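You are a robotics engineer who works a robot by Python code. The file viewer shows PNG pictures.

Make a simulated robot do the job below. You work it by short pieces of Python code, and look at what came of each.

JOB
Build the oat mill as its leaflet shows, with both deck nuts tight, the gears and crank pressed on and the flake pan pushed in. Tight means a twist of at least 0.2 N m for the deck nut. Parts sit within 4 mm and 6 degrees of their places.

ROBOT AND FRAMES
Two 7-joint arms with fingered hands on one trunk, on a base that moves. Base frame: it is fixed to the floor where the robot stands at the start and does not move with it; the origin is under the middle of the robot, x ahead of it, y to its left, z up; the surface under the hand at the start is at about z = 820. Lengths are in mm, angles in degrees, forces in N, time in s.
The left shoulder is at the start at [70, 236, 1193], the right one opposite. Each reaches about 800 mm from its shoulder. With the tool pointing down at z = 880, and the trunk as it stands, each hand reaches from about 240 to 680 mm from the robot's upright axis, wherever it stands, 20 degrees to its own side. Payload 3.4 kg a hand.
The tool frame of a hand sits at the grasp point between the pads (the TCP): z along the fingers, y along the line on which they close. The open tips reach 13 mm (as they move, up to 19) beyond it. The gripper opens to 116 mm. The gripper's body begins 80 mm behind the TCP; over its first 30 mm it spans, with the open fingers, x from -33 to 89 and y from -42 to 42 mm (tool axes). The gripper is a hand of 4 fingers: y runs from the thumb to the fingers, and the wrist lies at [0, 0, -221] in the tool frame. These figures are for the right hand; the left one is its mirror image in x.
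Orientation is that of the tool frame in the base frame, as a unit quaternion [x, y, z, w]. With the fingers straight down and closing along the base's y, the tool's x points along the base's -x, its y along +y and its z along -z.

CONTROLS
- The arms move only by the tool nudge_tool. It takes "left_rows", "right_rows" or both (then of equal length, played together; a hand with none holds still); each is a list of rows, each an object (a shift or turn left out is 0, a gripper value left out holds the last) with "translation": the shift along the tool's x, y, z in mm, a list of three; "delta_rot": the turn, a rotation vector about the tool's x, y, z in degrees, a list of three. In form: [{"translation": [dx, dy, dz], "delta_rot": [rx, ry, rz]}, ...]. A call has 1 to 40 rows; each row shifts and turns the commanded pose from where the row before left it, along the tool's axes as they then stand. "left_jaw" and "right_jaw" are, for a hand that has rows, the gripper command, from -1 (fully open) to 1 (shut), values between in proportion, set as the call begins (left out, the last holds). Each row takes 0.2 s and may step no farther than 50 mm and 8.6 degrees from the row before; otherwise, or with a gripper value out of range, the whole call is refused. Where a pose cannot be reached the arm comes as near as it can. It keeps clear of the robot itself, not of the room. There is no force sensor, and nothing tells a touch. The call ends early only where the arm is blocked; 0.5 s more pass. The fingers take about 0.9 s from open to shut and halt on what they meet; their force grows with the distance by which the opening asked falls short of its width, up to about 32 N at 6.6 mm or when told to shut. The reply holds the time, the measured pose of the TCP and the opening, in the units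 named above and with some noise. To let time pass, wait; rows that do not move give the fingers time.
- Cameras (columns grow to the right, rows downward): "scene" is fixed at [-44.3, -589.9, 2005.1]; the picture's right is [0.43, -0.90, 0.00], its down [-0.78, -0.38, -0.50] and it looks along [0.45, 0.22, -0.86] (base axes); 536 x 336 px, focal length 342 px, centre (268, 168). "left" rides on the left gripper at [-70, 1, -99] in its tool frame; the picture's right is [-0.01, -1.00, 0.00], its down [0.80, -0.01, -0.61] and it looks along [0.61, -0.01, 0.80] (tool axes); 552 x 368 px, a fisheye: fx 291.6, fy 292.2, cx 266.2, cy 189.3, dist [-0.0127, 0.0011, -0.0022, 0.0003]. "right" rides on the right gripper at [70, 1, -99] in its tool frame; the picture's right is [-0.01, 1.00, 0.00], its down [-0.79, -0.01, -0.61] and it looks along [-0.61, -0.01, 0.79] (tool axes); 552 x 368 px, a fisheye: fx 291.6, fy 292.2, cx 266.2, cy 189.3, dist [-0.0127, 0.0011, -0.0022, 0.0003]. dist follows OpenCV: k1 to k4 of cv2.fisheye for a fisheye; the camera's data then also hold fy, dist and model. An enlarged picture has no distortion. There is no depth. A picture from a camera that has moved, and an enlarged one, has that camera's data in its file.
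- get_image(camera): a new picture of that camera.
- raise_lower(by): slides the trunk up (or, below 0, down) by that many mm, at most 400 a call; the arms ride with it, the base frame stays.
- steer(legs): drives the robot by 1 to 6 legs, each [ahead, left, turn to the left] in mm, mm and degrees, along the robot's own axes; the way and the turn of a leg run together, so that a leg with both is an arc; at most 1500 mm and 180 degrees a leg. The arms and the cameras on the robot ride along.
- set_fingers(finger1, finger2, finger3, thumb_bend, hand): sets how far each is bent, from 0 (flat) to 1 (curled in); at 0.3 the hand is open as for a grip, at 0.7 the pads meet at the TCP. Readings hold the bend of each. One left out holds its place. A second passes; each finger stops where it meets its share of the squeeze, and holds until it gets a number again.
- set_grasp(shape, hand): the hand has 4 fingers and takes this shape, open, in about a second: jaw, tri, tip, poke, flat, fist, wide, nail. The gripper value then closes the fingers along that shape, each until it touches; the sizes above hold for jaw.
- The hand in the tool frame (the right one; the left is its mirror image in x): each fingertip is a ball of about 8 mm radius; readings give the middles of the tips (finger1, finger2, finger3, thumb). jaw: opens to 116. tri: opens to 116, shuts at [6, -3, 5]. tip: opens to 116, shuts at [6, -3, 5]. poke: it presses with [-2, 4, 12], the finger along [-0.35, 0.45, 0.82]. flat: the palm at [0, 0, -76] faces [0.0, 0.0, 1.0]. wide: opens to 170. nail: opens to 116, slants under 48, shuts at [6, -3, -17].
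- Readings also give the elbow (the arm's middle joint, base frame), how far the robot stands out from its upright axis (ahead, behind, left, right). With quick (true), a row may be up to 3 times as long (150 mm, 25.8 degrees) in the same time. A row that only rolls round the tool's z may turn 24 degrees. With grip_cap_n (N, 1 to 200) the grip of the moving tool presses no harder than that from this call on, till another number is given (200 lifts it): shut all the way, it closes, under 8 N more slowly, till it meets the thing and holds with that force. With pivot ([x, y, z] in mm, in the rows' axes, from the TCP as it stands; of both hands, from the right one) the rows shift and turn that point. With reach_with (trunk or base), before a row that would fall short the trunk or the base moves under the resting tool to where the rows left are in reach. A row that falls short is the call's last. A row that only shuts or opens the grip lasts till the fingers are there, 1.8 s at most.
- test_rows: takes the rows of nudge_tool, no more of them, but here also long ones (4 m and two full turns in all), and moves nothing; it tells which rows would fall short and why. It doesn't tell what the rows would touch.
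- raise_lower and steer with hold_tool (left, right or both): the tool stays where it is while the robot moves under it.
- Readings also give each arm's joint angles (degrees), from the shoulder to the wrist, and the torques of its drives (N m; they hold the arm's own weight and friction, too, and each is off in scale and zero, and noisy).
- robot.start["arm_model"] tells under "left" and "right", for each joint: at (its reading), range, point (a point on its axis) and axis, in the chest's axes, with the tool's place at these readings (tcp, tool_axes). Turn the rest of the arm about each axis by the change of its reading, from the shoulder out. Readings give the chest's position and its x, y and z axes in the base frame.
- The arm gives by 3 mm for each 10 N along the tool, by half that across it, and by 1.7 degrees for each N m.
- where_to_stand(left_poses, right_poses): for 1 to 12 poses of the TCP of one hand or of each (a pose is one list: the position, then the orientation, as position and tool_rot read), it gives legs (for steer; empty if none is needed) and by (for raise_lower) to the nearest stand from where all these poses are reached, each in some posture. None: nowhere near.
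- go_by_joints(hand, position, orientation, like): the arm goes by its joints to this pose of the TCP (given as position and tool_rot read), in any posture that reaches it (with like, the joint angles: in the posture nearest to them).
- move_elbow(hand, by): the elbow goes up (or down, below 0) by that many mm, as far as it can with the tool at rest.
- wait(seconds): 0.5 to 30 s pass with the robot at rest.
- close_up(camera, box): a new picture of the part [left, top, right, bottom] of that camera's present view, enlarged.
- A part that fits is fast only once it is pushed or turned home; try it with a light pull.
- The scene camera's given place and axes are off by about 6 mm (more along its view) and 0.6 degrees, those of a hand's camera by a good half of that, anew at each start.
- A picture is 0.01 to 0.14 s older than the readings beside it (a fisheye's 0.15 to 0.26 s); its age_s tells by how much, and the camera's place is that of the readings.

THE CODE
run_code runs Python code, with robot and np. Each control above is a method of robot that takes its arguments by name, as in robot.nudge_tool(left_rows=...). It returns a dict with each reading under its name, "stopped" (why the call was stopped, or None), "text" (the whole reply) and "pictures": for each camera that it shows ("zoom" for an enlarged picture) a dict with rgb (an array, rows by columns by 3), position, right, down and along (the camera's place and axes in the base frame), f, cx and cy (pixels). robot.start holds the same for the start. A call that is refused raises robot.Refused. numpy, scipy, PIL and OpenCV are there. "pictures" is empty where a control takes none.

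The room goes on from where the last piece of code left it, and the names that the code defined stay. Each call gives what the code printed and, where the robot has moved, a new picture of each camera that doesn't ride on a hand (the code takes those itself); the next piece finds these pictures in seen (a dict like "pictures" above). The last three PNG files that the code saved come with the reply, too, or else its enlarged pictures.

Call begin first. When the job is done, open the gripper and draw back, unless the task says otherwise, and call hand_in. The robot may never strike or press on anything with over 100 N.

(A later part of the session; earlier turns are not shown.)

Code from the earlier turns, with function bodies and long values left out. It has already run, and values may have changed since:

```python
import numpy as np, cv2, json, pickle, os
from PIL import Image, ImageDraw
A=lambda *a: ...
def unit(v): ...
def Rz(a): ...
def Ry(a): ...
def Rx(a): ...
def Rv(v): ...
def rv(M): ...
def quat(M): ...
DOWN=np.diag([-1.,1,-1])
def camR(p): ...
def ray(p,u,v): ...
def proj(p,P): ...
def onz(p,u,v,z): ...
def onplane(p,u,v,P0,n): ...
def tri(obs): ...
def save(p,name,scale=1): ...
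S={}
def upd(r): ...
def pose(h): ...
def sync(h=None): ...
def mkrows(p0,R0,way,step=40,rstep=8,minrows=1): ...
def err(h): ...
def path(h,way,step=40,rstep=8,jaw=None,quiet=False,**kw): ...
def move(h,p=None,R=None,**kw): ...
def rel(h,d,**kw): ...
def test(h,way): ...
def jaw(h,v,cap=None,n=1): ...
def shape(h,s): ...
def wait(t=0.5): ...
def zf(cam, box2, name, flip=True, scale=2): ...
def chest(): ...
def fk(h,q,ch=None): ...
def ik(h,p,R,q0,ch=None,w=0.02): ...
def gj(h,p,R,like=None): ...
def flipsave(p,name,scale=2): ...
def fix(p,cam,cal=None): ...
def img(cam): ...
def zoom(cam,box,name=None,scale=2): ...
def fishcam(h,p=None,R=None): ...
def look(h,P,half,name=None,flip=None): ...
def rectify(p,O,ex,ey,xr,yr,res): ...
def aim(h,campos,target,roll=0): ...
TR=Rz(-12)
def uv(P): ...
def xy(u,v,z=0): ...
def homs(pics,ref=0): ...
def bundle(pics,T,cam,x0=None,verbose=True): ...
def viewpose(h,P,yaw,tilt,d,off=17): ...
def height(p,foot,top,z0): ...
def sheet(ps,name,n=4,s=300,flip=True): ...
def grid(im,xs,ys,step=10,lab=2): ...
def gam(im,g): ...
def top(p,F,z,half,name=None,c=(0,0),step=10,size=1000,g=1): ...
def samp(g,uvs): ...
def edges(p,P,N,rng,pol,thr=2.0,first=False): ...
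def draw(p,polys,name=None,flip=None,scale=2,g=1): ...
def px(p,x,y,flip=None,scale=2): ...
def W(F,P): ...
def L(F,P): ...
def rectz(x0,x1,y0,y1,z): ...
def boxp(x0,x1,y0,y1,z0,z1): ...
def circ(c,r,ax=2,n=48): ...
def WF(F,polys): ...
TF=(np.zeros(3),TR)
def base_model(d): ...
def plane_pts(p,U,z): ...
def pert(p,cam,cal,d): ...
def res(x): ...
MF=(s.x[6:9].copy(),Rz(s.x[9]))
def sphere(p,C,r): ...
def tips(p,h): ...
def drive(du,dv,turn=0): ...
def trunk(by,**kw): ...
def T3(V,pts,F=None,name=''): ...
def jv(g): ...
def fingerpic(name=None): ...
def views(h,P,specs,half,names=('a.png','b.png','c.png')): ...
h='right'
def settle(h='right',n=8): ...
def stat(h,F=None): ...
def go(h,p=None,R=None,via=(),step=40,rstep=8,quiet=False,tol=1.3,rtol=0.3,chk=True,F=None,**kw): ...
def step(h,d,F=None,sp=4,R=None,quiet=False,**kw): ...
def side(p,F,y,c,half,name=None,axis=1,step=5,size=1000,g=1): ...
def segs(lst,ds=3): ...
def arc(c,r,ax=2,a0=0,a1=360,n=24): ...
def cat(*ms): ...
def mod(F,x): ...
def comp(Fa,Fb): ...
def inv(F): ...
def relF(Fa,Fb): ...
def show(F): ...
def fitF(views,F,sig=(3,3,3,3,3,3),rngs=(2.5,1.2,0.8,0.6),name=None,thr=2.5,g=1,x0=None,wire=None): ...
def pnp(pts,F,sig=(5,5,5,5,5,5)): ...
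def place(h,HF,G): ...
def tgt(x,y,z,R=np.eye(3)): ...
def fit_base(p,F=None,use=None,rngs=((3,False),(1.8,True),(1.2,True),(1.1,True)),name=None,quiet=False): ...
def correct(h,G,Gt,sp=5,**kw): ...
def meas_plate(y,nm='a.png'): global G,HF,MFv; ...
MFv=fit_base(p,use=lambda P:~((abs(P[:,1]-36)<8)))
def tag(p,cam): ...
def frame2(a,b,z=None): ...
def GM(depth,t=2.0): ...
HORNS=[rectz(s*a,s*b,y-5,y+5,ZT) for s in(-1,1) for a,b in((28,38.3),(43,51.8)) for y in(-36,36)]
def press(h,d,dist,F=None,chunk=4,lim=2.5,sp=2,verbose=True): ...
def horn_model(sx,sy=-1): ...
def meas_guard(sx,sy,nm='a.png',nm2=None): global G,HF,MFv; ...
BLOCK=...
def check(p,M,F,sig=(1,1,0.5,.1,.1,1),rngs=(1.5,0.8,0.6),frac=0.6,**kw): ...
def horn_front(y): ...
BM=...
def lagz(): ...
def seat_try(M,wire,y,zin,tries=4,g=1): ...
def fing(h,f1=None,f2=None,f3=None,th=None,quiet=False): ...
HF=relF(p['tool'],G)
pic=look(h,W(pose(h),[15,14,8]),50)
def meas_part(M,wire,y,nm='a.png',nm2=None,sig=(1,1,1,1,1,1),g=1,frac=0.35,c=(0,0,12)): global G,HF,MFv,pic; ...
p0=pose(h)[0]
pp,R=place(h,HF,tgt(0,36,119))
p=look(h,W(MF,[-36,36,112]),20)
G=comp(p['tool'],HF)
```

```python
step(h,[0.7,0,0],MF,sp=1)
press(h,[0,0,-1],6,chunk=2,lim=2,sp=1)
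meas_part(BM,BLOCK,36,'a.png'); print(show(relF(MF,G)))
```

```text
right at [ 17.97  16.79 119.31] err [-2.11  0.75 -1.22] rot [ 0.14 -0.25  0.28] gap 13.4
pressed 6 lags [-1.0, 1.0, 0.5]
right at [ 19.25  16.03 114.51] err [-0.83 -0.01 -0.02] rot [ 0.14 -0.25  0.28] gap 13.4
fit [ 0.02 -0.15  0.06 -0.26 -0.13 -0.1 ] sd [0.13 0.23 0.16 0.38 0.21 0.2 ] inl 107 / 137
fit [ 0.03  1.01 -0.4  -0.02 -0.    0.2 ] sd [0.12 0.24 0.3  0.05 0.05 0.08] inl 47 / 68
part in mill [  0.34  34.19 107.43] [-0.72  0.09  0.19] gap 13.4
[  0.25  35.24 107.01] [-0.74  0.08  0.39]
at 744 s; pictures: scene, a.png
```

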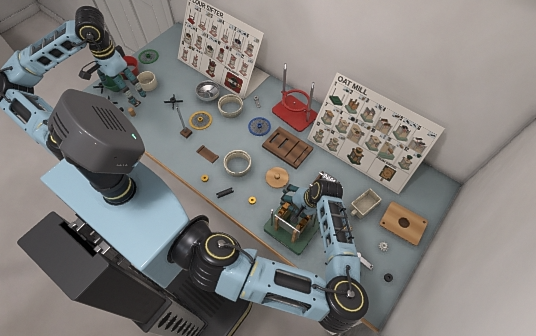

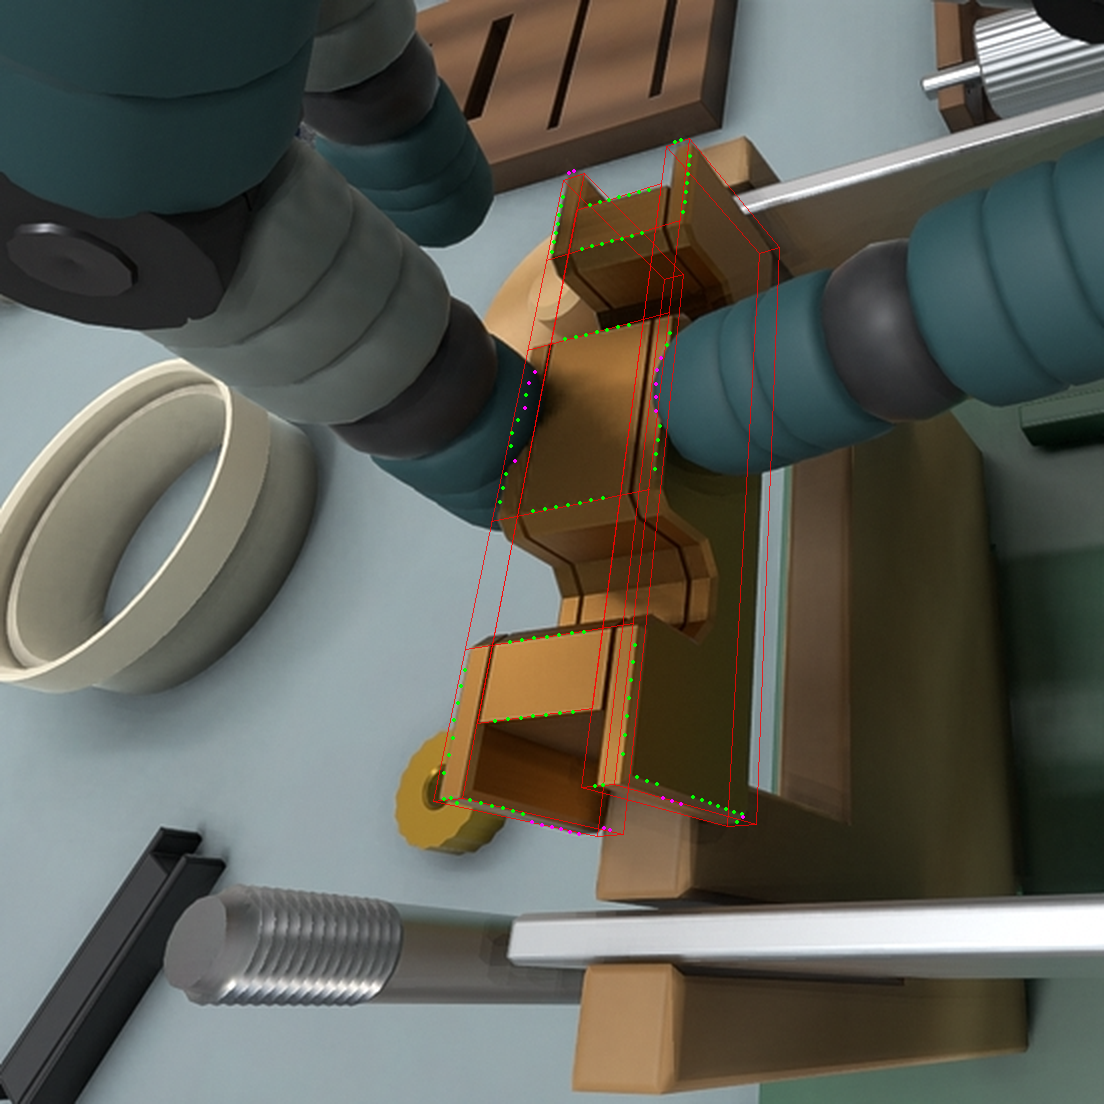

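```python
step(h,[0,0.5,0],MF,sp=1,quiet=True)
press(h,[0,0,-1],18,chunk=3,lim=2.2,sp=1.5)
pic=look(h,W(comp(pose(h),HF),[0,0,12]),48)
G=check(pic,BM,comp(pic['tool'],HF),sig=(1,1,1,1,1,1),name='a.png',wire=BLOCK,frac=0.2); HF=relF(pic['tool'],G); print(show(relF(MF,G)))
flipsave(img(h),'b.png')
look('scene',W(MF,[0,0,100]),90,'c.png');
```

```text
pressed 18 lags [0.7, -0.5, 2.2, 0.3, -0.4, 1.8]
right at [19.16 20.91 97.21] err [-0.91  4.37  0.68] rot [-0.2  -0.27  0.16] gap 14.2
fit [ 0.05  1.52 -0.96 -3.08 -0.28 -0.22] sd [0.24 0.35 0.28 0.48 0.41 0.38] inl 54 / 137
[-0.15 41.89 88.48] [-4.03 -0.17  0.22]
at 750 s; pictures: scene, a.png, b.png, c.png
```

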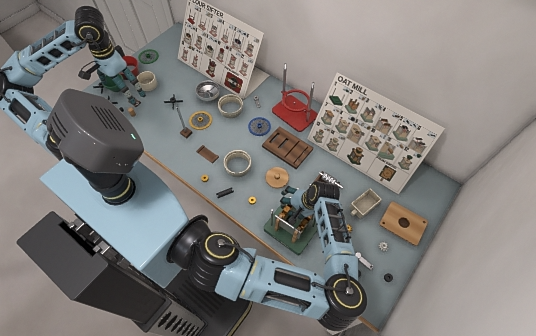

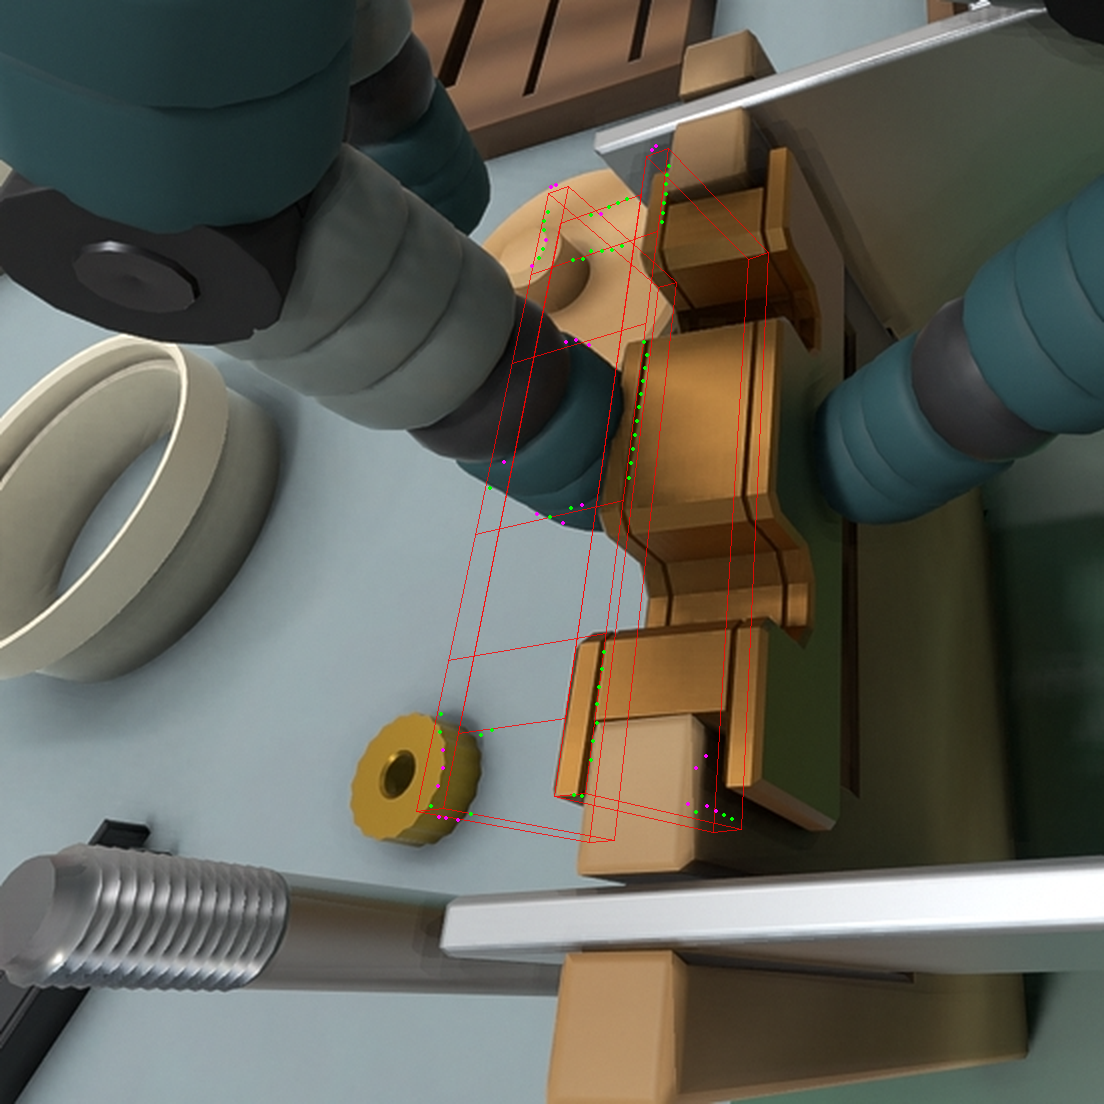

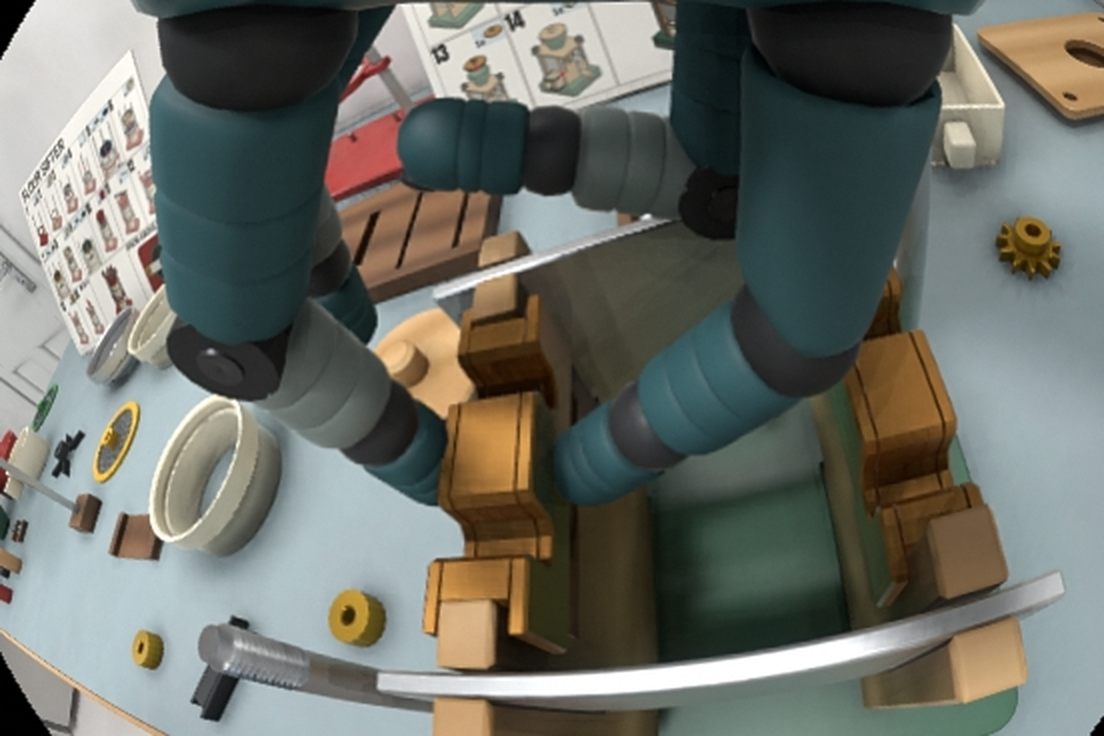

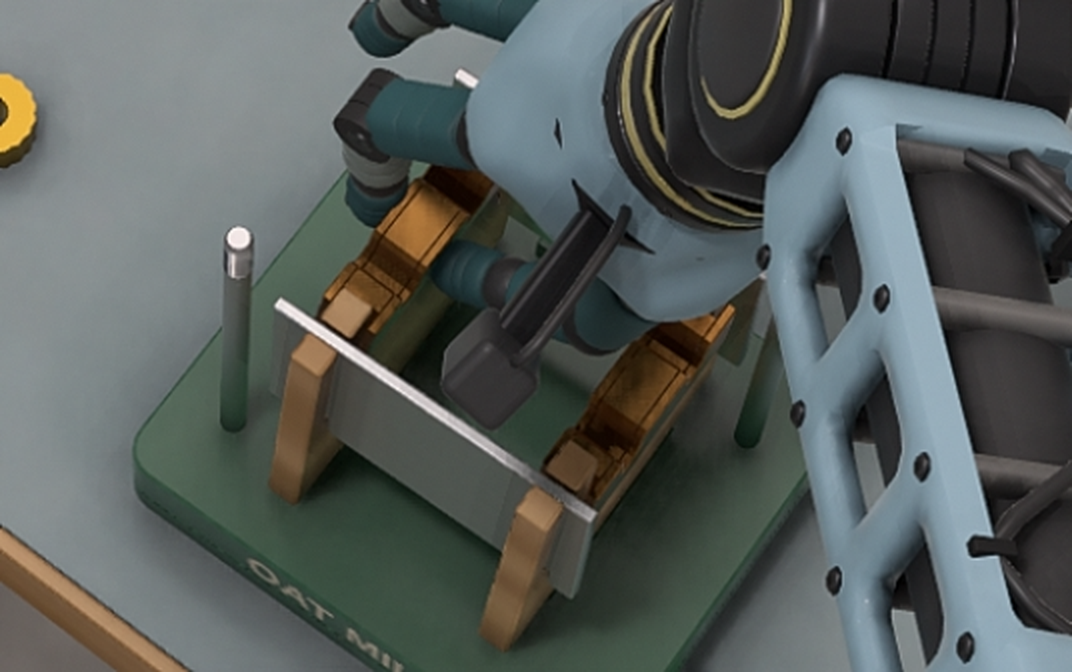

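```python
print(S['right_bend'],S['right_fingertips'],S['right_joint angles'],S['chest position'],S['robot x, y, heading']); stat(h,MF)
fing(h,0.45,None,None,0.62); wait(1); stat(h,MF); print(S['right_bend'],S['right_fingertips'])
flipsave(img(h),'b.png')
```

```text
[0.59, 0.4, 1.0, 0.7] [[18.8, 24.4, 5.6], [-18.9, 51.4, 5.0], [-18.9, 21.2, -42.3], [18.3, -5.3, 6.1]] [60.1, 71.4, -82.0, 111.9, 93.8, -61.2, -57.1] [54.8, -166.4, 1291.7] [53.9, -165.6, -12.5]
right at [19.16 20.91 97.21] err [-0.91  4.37  0.68] rot [-0.2  -0.27  0.16] gap 14.2
right bend [0.45, 0.4, 1.0, 0.66] tips [[18.7, 43.3, 6.0], [-18.9, 51.4, 5.0], [-18.3, 25.7, -41.7], [17.9, -15.5, 6.3]] gap 46.0
right at [19.54 19.05 97.51] err [-0.53  2.51  0.98] rot [-0.3  -0.39  0.14] gap 46.0
[0.45, 0.4, 0.97, 0.66] [[18.7, 43.3, 6.0], [-18.9, 51.4, 5.0], [-19.0, 19.4, -37.9], [17.9, -15.5, 6.3]]
at 753 s; pictures: scene, b.png
```

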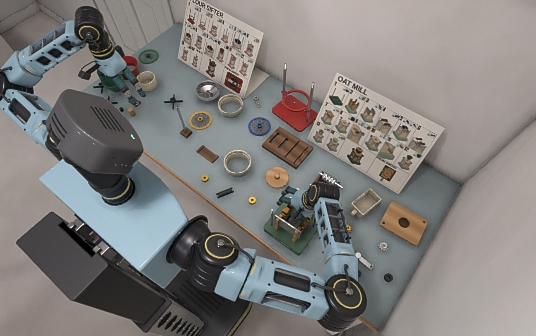

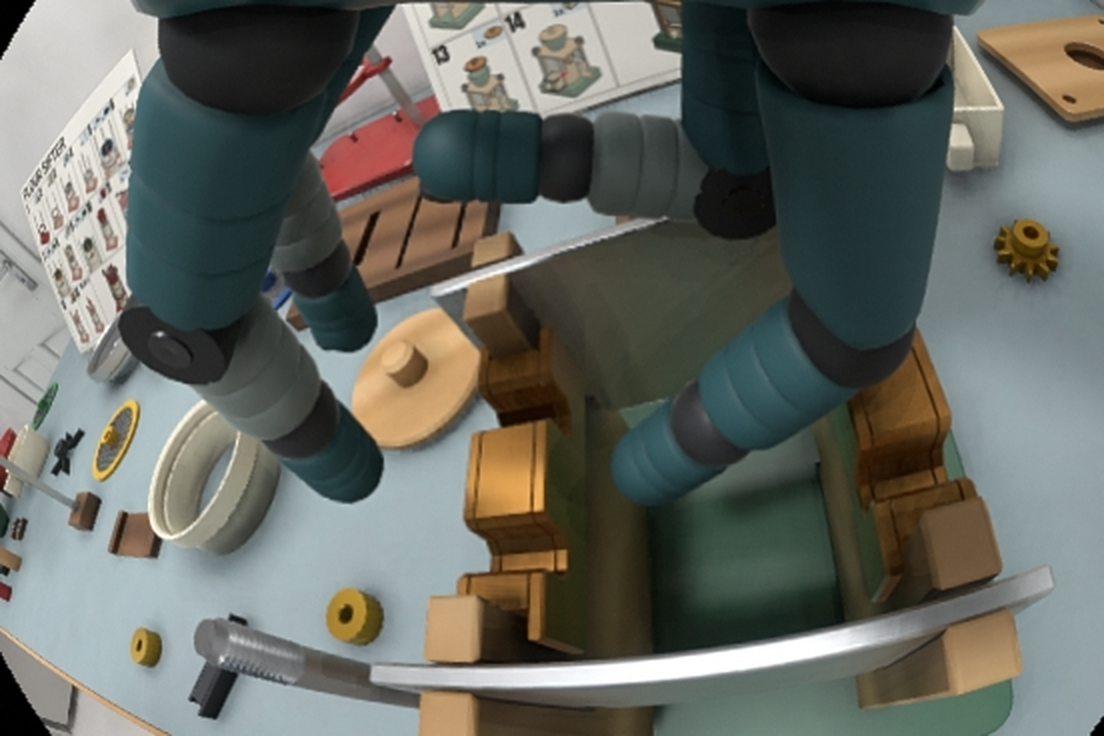

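```python
step(h,[0,3,10],MF,sp=3); step(h,[0,0,60],MF,sp=10)
go(h,W(MF,[0,0,200]),MF[1]@DOWN,F=MF); shape(h,'jaw')
p=look(h,W(MF,[0,0,50]),115)
MFn=fit_base(p,name='a.png')
p2=look(h,W(MF,[0,0,95]),70)
draw(p2,(WF(comp(MFn,(A(0,36,74.5),np.eye(3))),BLOCK)+WF(comp(MFn,(A(0,-36,74.5),np.eye(3))),BLOCK),WF(MFn,HORNS)),'b.png')
```

```text
right at [ 18.43  21.48 105.31] err [-1.64  1.94 -1.22] rot [ 0.02 -0.24  0.17] gap 48.6
right at [ 19.46  20.97 166.01] err [-0.62  1.43 -0.52] rot [ 0.01 -0.13  0.19] gap 48.6
right at [  1.11   0.97 200.31] err [1.11 0.97 0.31] rot [-0.09  0.24  0.48] gap 48.8 q [ 75  69 -78 126  85 -92 -34] elb [ 278. -633. 1268.]
base fit: shift [ 0.67  0.34 -0.93] yaw -11.64 n 54 / 84 sd 0.16
at 761 s; pictures: scene, a.png, b.png
```

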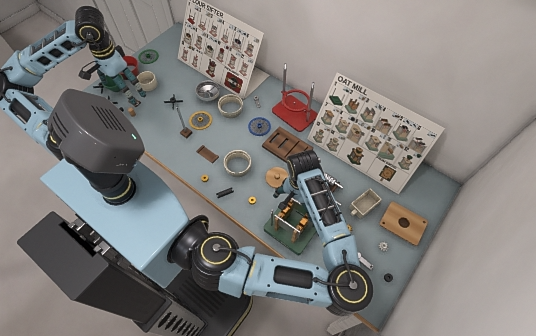

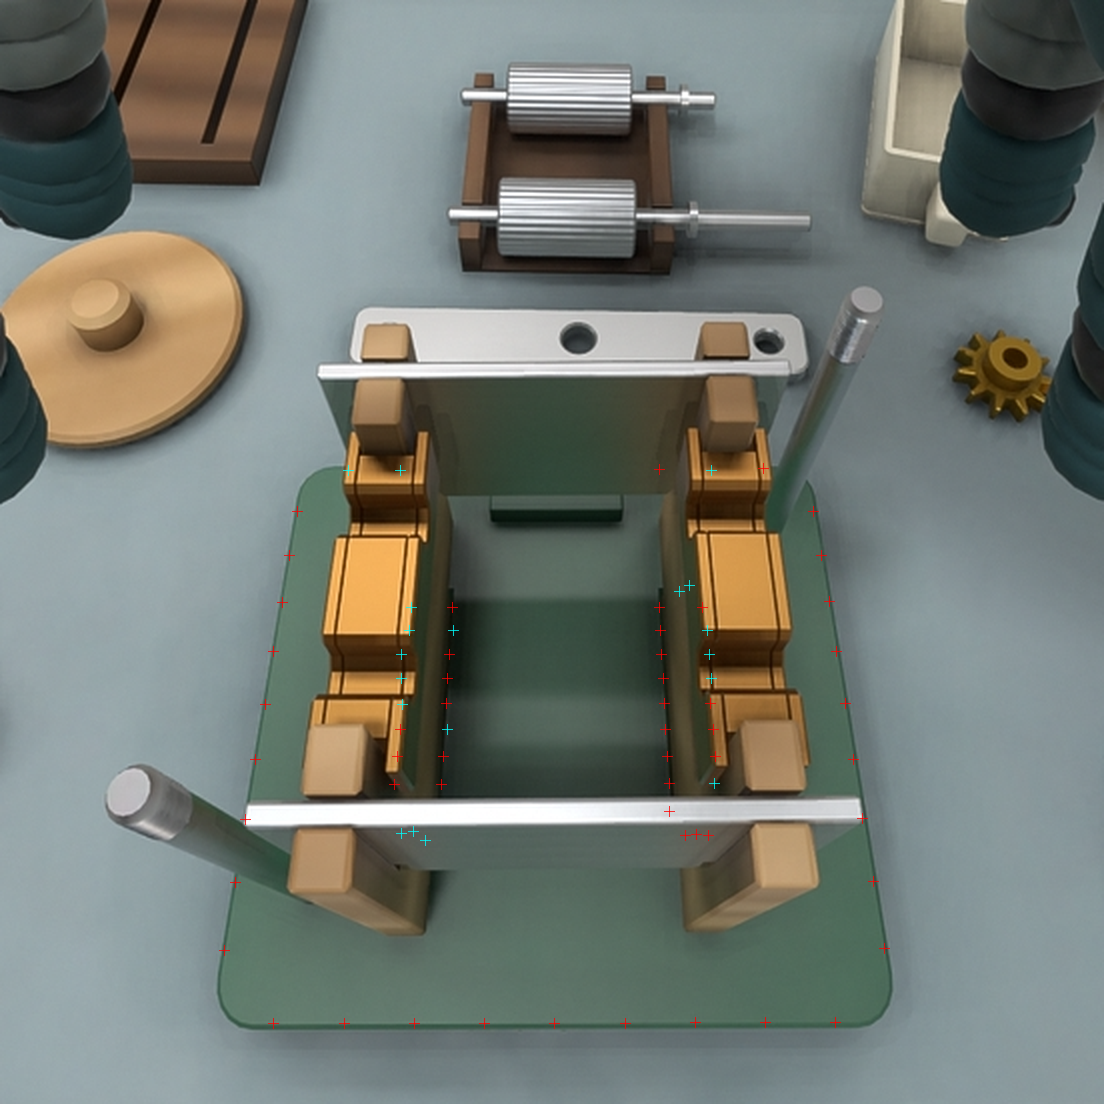

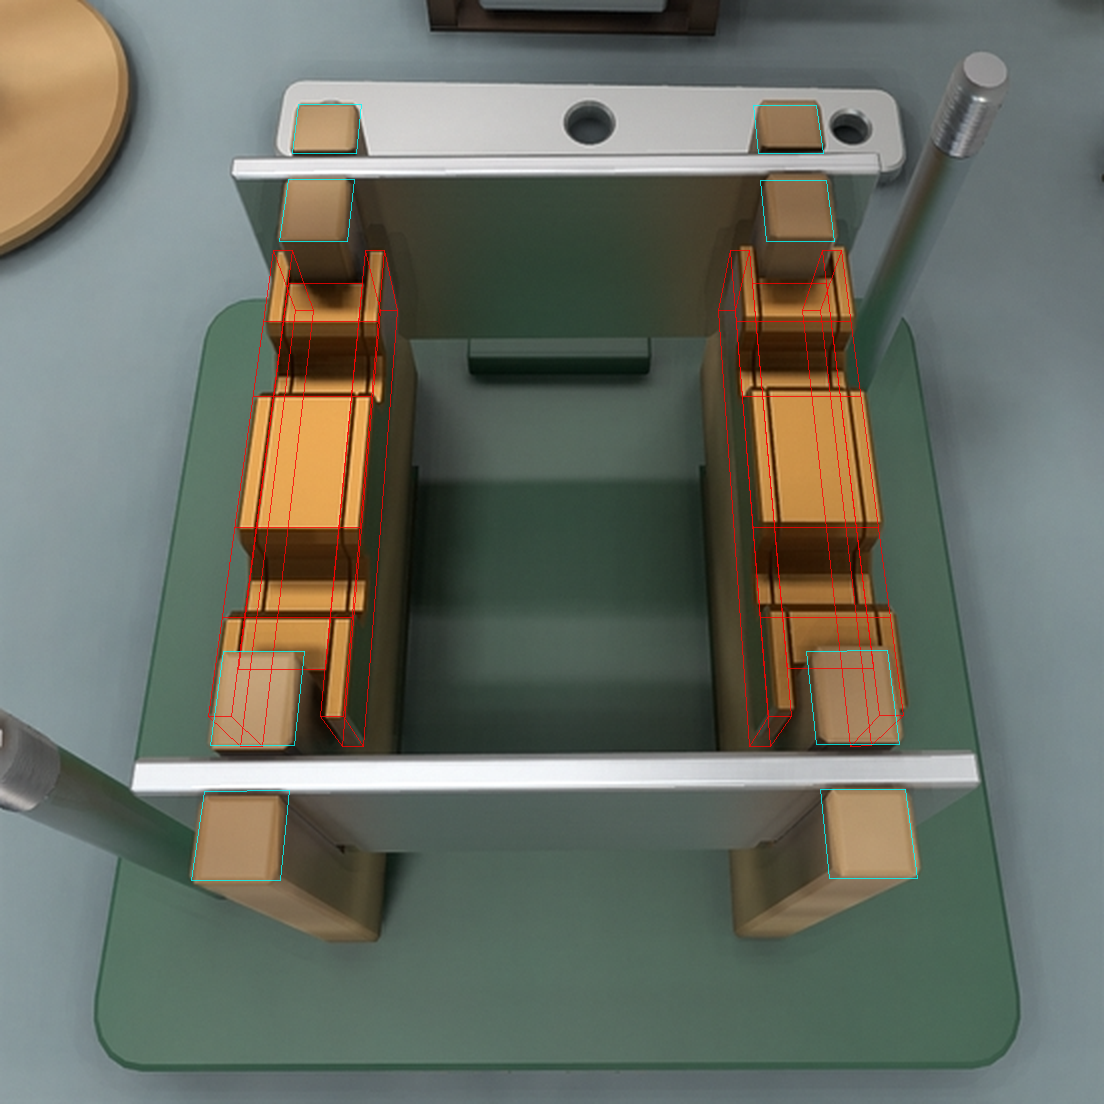

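```python
ims=[]
for b in (0.35,0.2,0.05):
    fing(h,b,b,b,b); wait(0.5); print(S['right_fingertips'],S['right_finger_gap'])
    p=img(h); T=p['tool']
    im,xs,ys=rectify(p,W(T,[19,0,0]),-T[1][:,1],-T[1][:,2],(-110,110),(-25,85),0.2)
    ims.append(grid(im,-xs,-ys,10))
Image.fromarray(np.vstack(ims[:2])).save('a.png'); Image.fromarray(ims[2]).save('b.png')
```

```text
right bend [0.35, 0.35, 0.35, 0.35] tips [[18.9, 58.7, 5.3], [-19.1, 59.2, 2.8], [-19.2, -57.1, 4.6], [19.5, -59.0, 4.3]] gap 102.4
[[19.4, 58.7, 5.5], [-19.1, 59.2, 2.8], [-19.2, -57.1, 4.6], [19.5, -59.0, 4.3]] 102.3
right bend [0.21, 0.22, 0.23, 0.18] tips [[18.7, 74.6, 0.6], [-18.4, 73.9, 1.5], [-18.9, -72.8, 1.8], [18.3, -74.1, 0.0]] gap 134.9
[[18.8, 75.2, 0.3], [-19.6, 75.7, 0.3], [-18.4, -74.9, 0.1], [18.3, -74.1, 0.0]] 135.7
right bend [0.04, 0.04, 0.06, 0.05] tips [[19.4, 88.4, -7.7], [-18.8, 88.5, -7.5], [-18.8, -88.1, -7.9], [18.8, -87.7, -7.9]] gap 161.6
[[19.4, 88.4, -7.7], [-18.8, 88.5, -7.5], [-18.8, -88.1, -7.9], [18.8, -87.7, -7.9]] 161.6
at 765 s; pictures: scene, a.png, b.png
```

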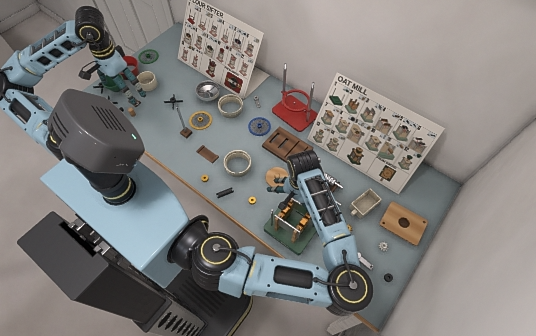

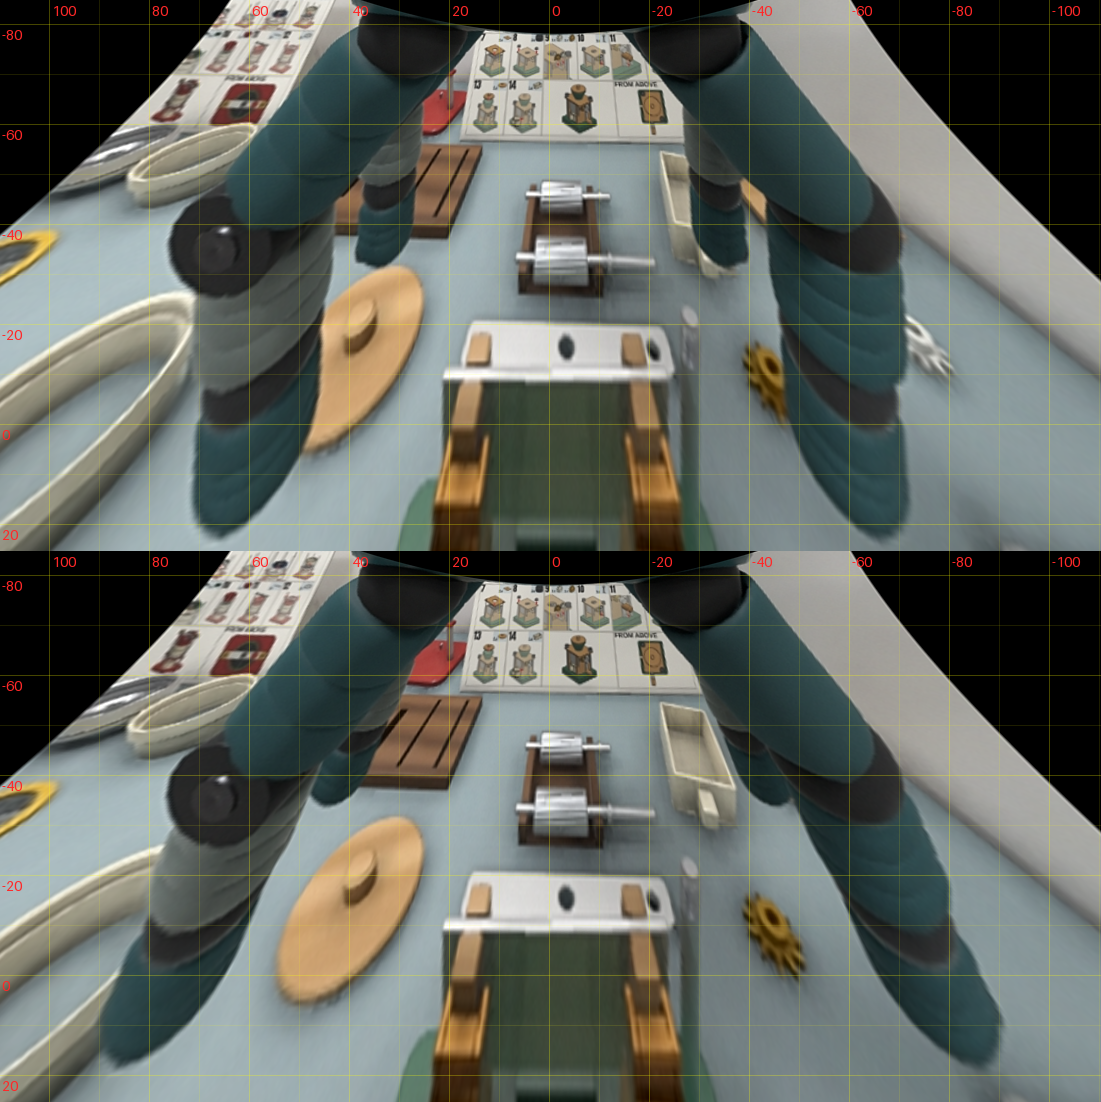

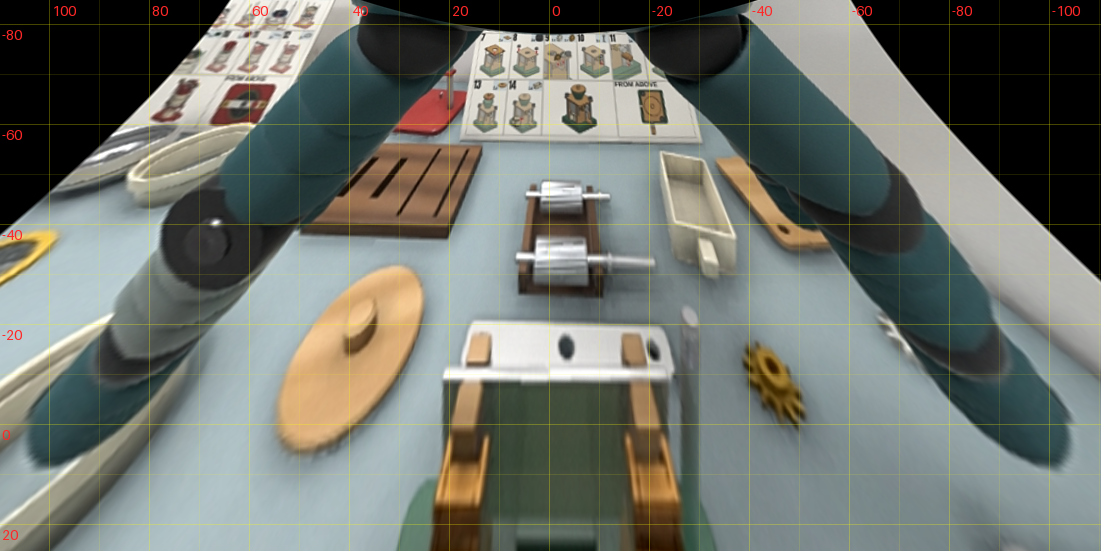

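```python
shape(h,'jaw')
drive(70,0,0)
V=views(h,xy(680,-415,840),[(0,-15,190),(0,12,200)],80,names=('a.png','b.png'))
```

```text
robot uv [ 154.37 -151.  ] -12.6 stands out [433.0, 263.0, 577.0, 548.0] right [ 538.92 -399.89 1050.4 ] left [ 463.11  205.89 1219.9 ]
right at [ 703.4  -414.72  917.4 ] err [0.19 0.02 2.08] rot [-0.22  0.04 -0.24] gap 115.9 q [ 70  25 -83  44  83 -90 -72] elb [ 469. -484. 1209.]
right at [ 661.43 -415.46  925.4 ] err [ 0.35 -0.79 -0.67] rot [ 0.02 -0.01 -0.23] gap 115.9 q [ 65  56 -86 100  64 -68 -42] elb [ 385. -603. 1217.]
at 775 s; pictures: scene, a.png, b.png
```

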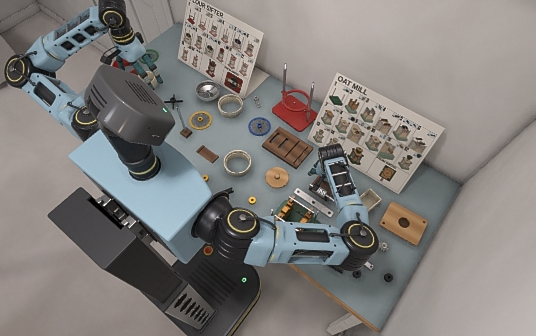

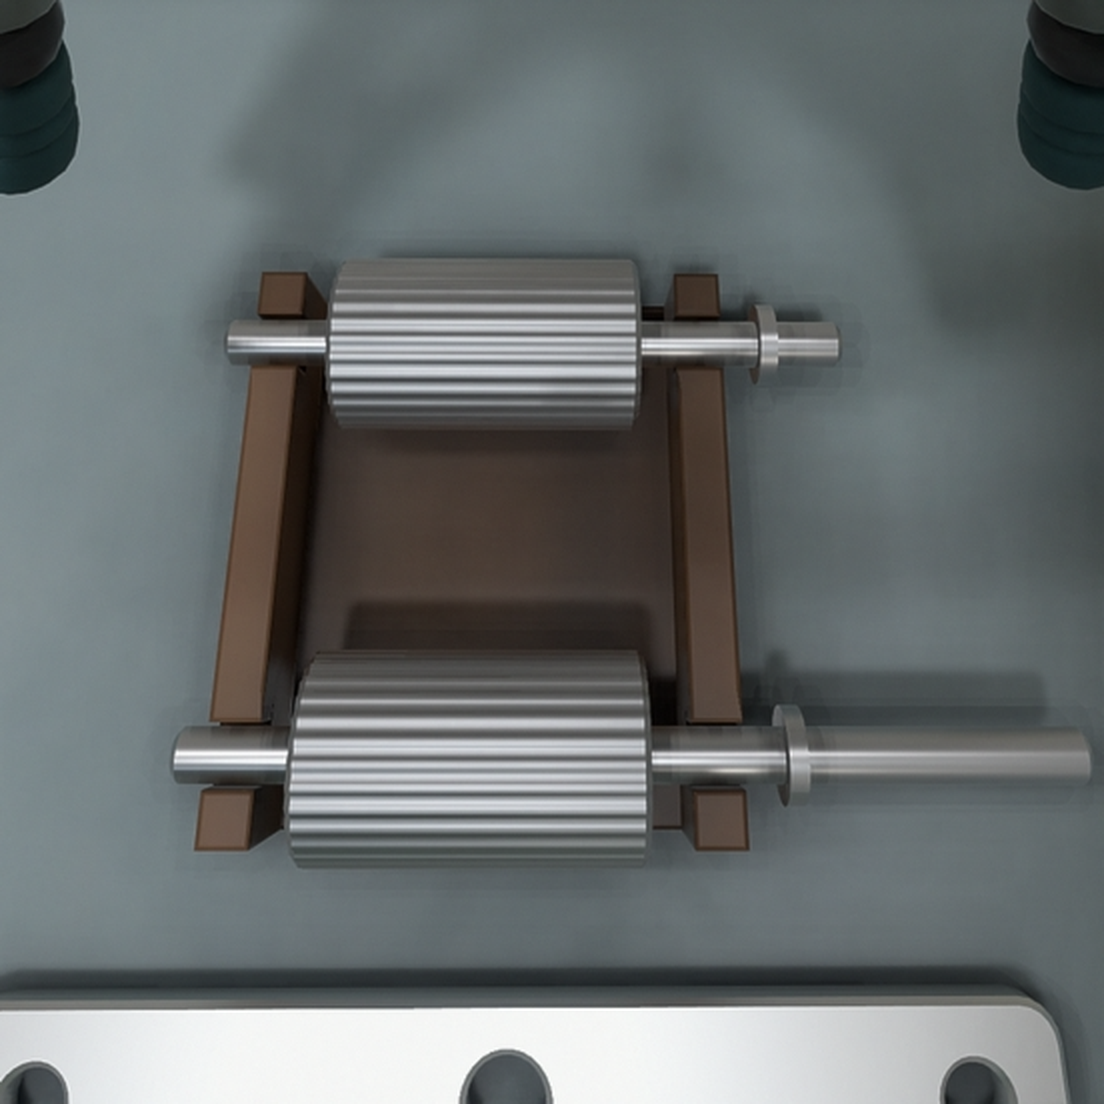

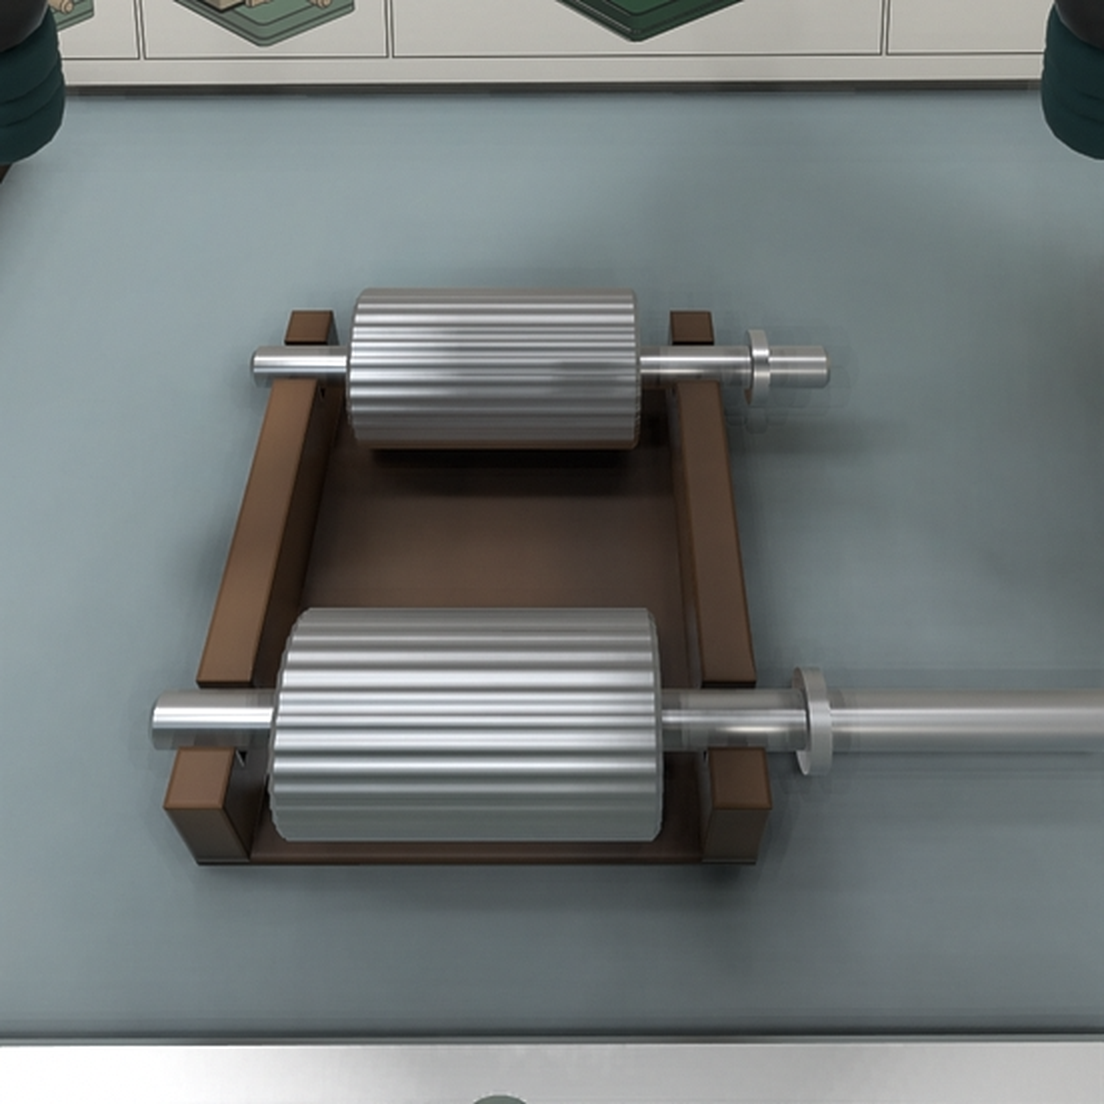

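```python
def cylsil(c,r,y0,y1,cx=0,cz=0):
    d=np.hypot(c[0]-cx,c[2]-cz); a=np.arctan2(c[2]-cz,c[0]-cx); b=np.arccos(r/d)
    return [((cx+r*np.cos(a+s*b),y0,cz+r*np.sin(a+s*b)),(cx+r*np.cos(a+s*b),y1,cz+r*np.sin(a+s*b))) for s in(-1,1)]
def cylarc(c,r,y,span=60,n=8,cx=0,cz=0):
    a=np.degrees(np.arctan2(c[0]-cx,c[2]-cz)); return arc((cx,y,cz),r,1,a-span,a+span,n)
def roller_model(p,F,yend,ends=True,left=True):
    c=L(F,p['position'])
    l=cylsil(c,15,-23,23)+cylsil(c,4,yend+2,-54)+cylsil(c,4,-46,-41)+cylsil(c,4,-31,-28)+(cylsil(c,4,28,31)+cylsil(c,4,40,43) if left else [])
    ms=[segs(l,2),cylarc(c,14.6,25.8,n=10),cylarc(c,14.6,-25.8,n=10)]
    if ends: ms+=[cylarc(c,3.6,45,40,4),cylarc(c,3.6,yend,40,4)]
    return cat(*ms)
def rwire(yend): return [circ((0,y,0),r,1) for y,r in((45,4),(26,15),(-26,15),(-48,6.5),(-51,6.5),(yend,4))]+[np.array([[0,45,0],[0,yend,0.]])]
YL,YS=-91.5,-62.5
RL=(xy(647.5,-402.5,840.5),TR@Rz(0)); RS=(xy(712,-402.5,840.5),TR@Rz(0))
for i in range(2):
    RL=fitF([(p,roller_model(p,RL,YL)) for p in V],RL,sig=(2,2,2,1,.01,2),name='a.png',wire=rwire(YL))
    RS=fitF([(p,roller_model(p,RS,YS)) for p in V],RS,sig=(2,2,2,1,.01,2),name='b.png',wire=rwire(YS))
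print(show(relF(TF,RL)),show(relF(TF,RS)))
c=px(V[0],1092,754); print(L(RL,onplane(*c,RL[0],[0,0,1])), L(RL,onplane(*px(V[0],171,754),RL[0],[0,0,1])))
print(L(RS,onplane(*px(V[0],841,342),RS[0],[0,0,1])), L(RS,onplane(*px(V[0],225,342),RS[0],[0,0,1])))
```

```text
fit [-0.54 -0.06 -0.73 -1.51 -0.    0.15] sd [0.03 0.07 0.11 0.14 0.01 0.05] inl 127 / 260
fit [ 0.28 -0.67 -1.46  0.21 -0.   -0.77] sd [0.05 0.06 0.09 0.17 0.01 0.1 ] inl 166 / 204
fit [-0.02 -0.02 -0.06 -0.21  0.   -0.04] sd [0.03 0.06 0.11 0.14 0.01 0.05] inl 129 / 260
fit [ 0.01  0.01 -0.02 -0.01  0.   -0.01] sd [0.05 0.06 0.09 0.17 0.01 0.1 ] inl 163 / 204
[ 646.95 -402.59  839.71] [-1.72 -0.    0.11] [ 712.3  -403.17  839.02] [ 0.2   0.   -0.78]
[ -1.78 -95.7   -2.88] [ 0.7  46.97  1.41]
[  0.26 -63.53   0.22] [ 0.06 46.5  -0.16]
at 775 s; pictures: a.png, b.png
```

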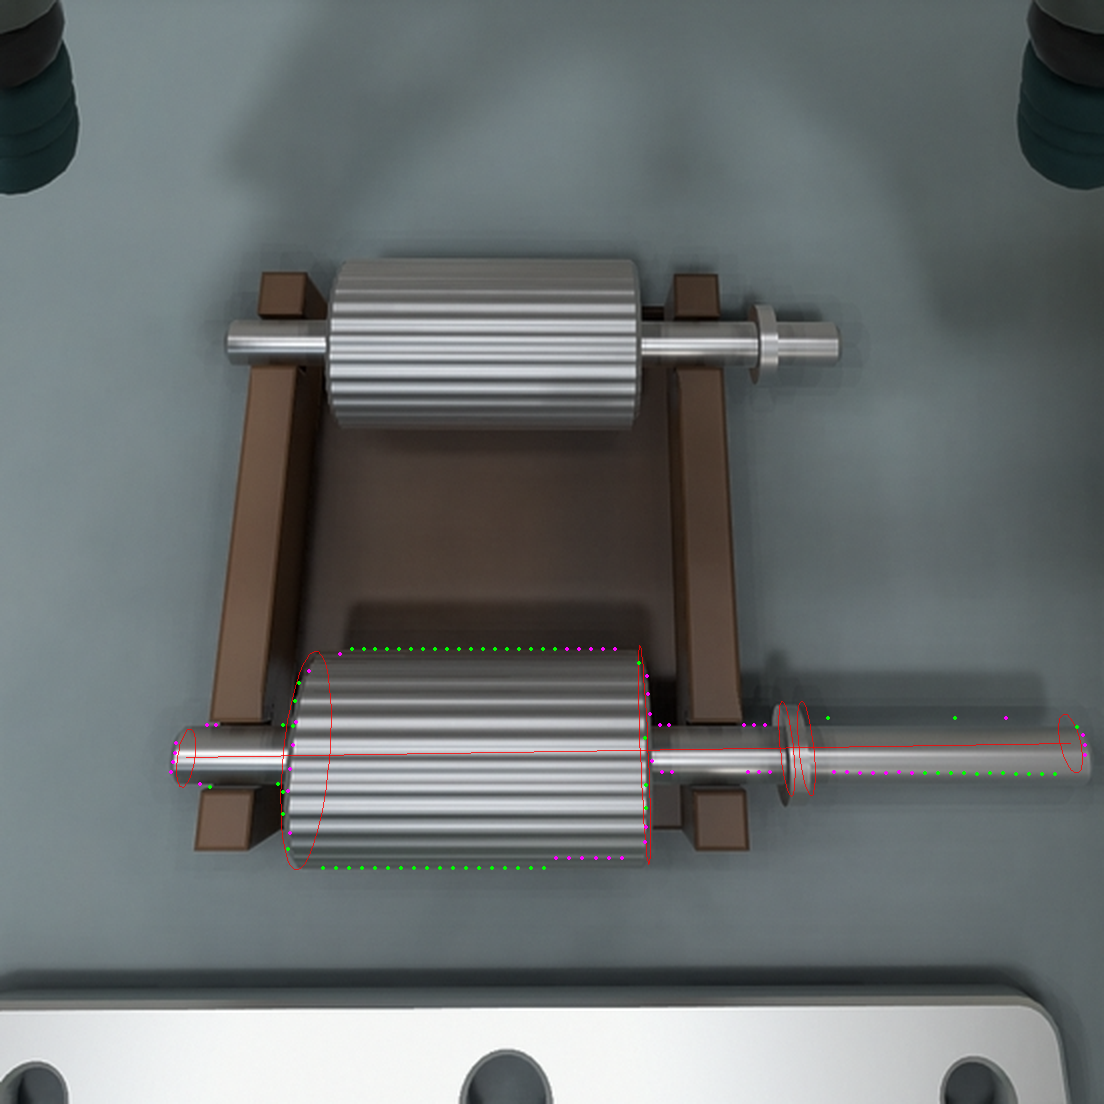

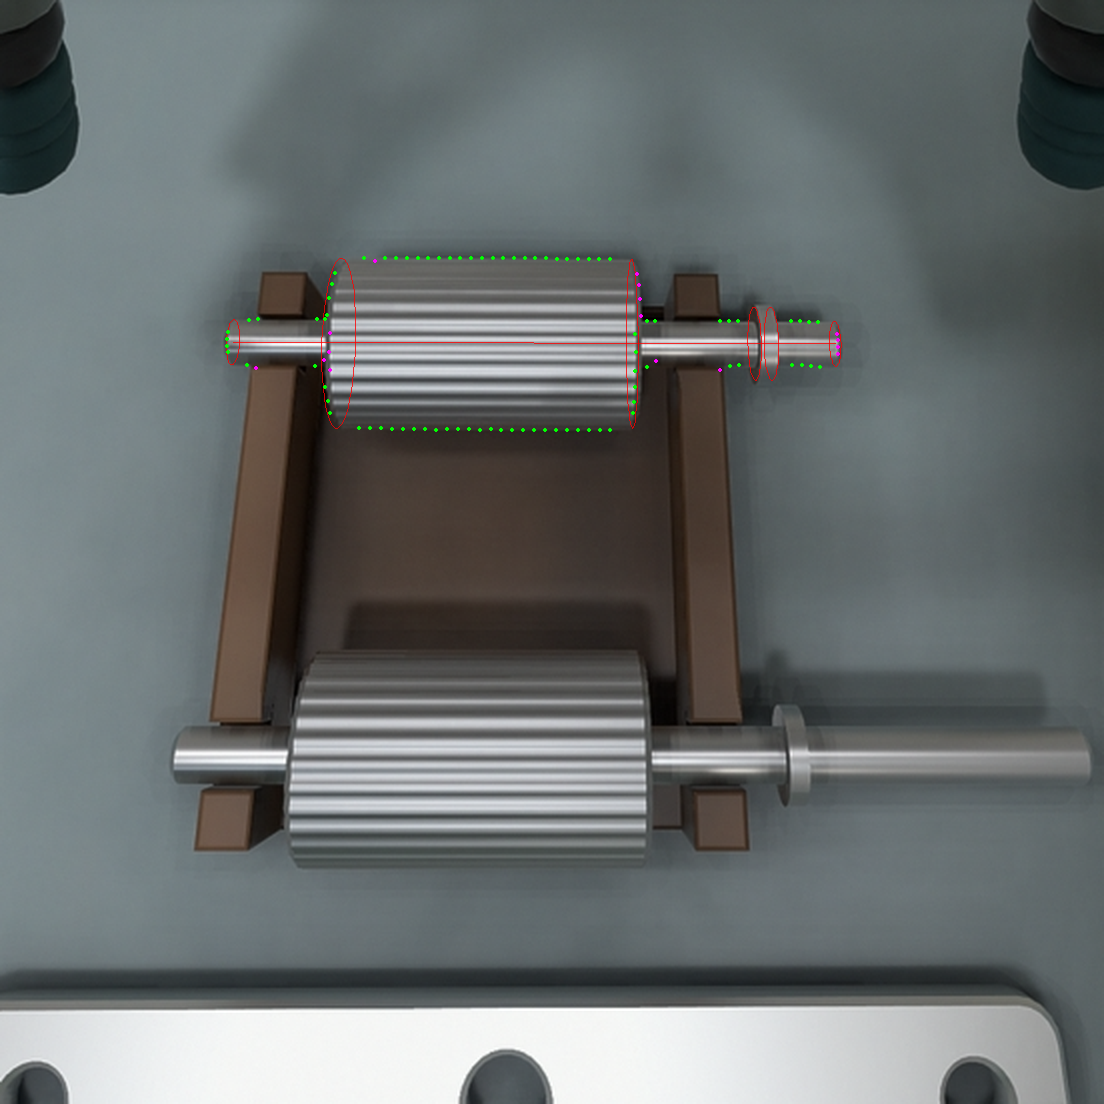

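```python
YL=-92.7
RL=(xy(646.3,-402.4,839.1),TR@Rz(-0.78))
RL=fitF([(p,roller_model(p,RL,YL)) for p in V],RL,sig=(2,2,2,.2,.01,.5),rngs=(1.2,0.8,0.6),name='a.png',wire=rwire(YL))
print(show(relF(TF,RL)))
# pinch: near pair, tips 1.5 above axis
def roller_pose(F,yend,zt,xo=19,dz=1.5): return comp(F,(A(xo,(45+yend)/2,zt+dz),DOWN))
fing(h,0.1,0.05,0.12,0.1)
pp,R=roller_pose(RL,YL,0.3); print(uv(pp))
go(h,pp+A(0,0,35),R)
p=img(h); flipsave(p,'b.png')
```

```text
fit [ 0.5  -0.    0.42  0.25 -0.   -0.1 ] sd [0.02 0.05 0.07 0.09 0.01 0.03] inl 211 / 264
[ 646.8  -402.41  839.52] [ 0.25 -0.   -0.88]
right bend [0.09, 0.05, 0.12, 0.09] tips [[19.0, 85.2, -4.9], [-18.8, 87.6, -7.8], [-19.0, -82.2, -3.9], [19.1, -84.2, -5.5]] gap 153.4
[ 665.43 -426.56  841.22]
right at [ 666.12 -426.43  873.9 ] err [ 0.68  0.13 -2.32] rot [ 0.09 -0.1  -0.09] gap 152.4 q [ 63  46 -86  80  74 -72 -54] elb [ 413. -568. 1199.]
at 779 s; pictures: scene, a.png, b.png
```

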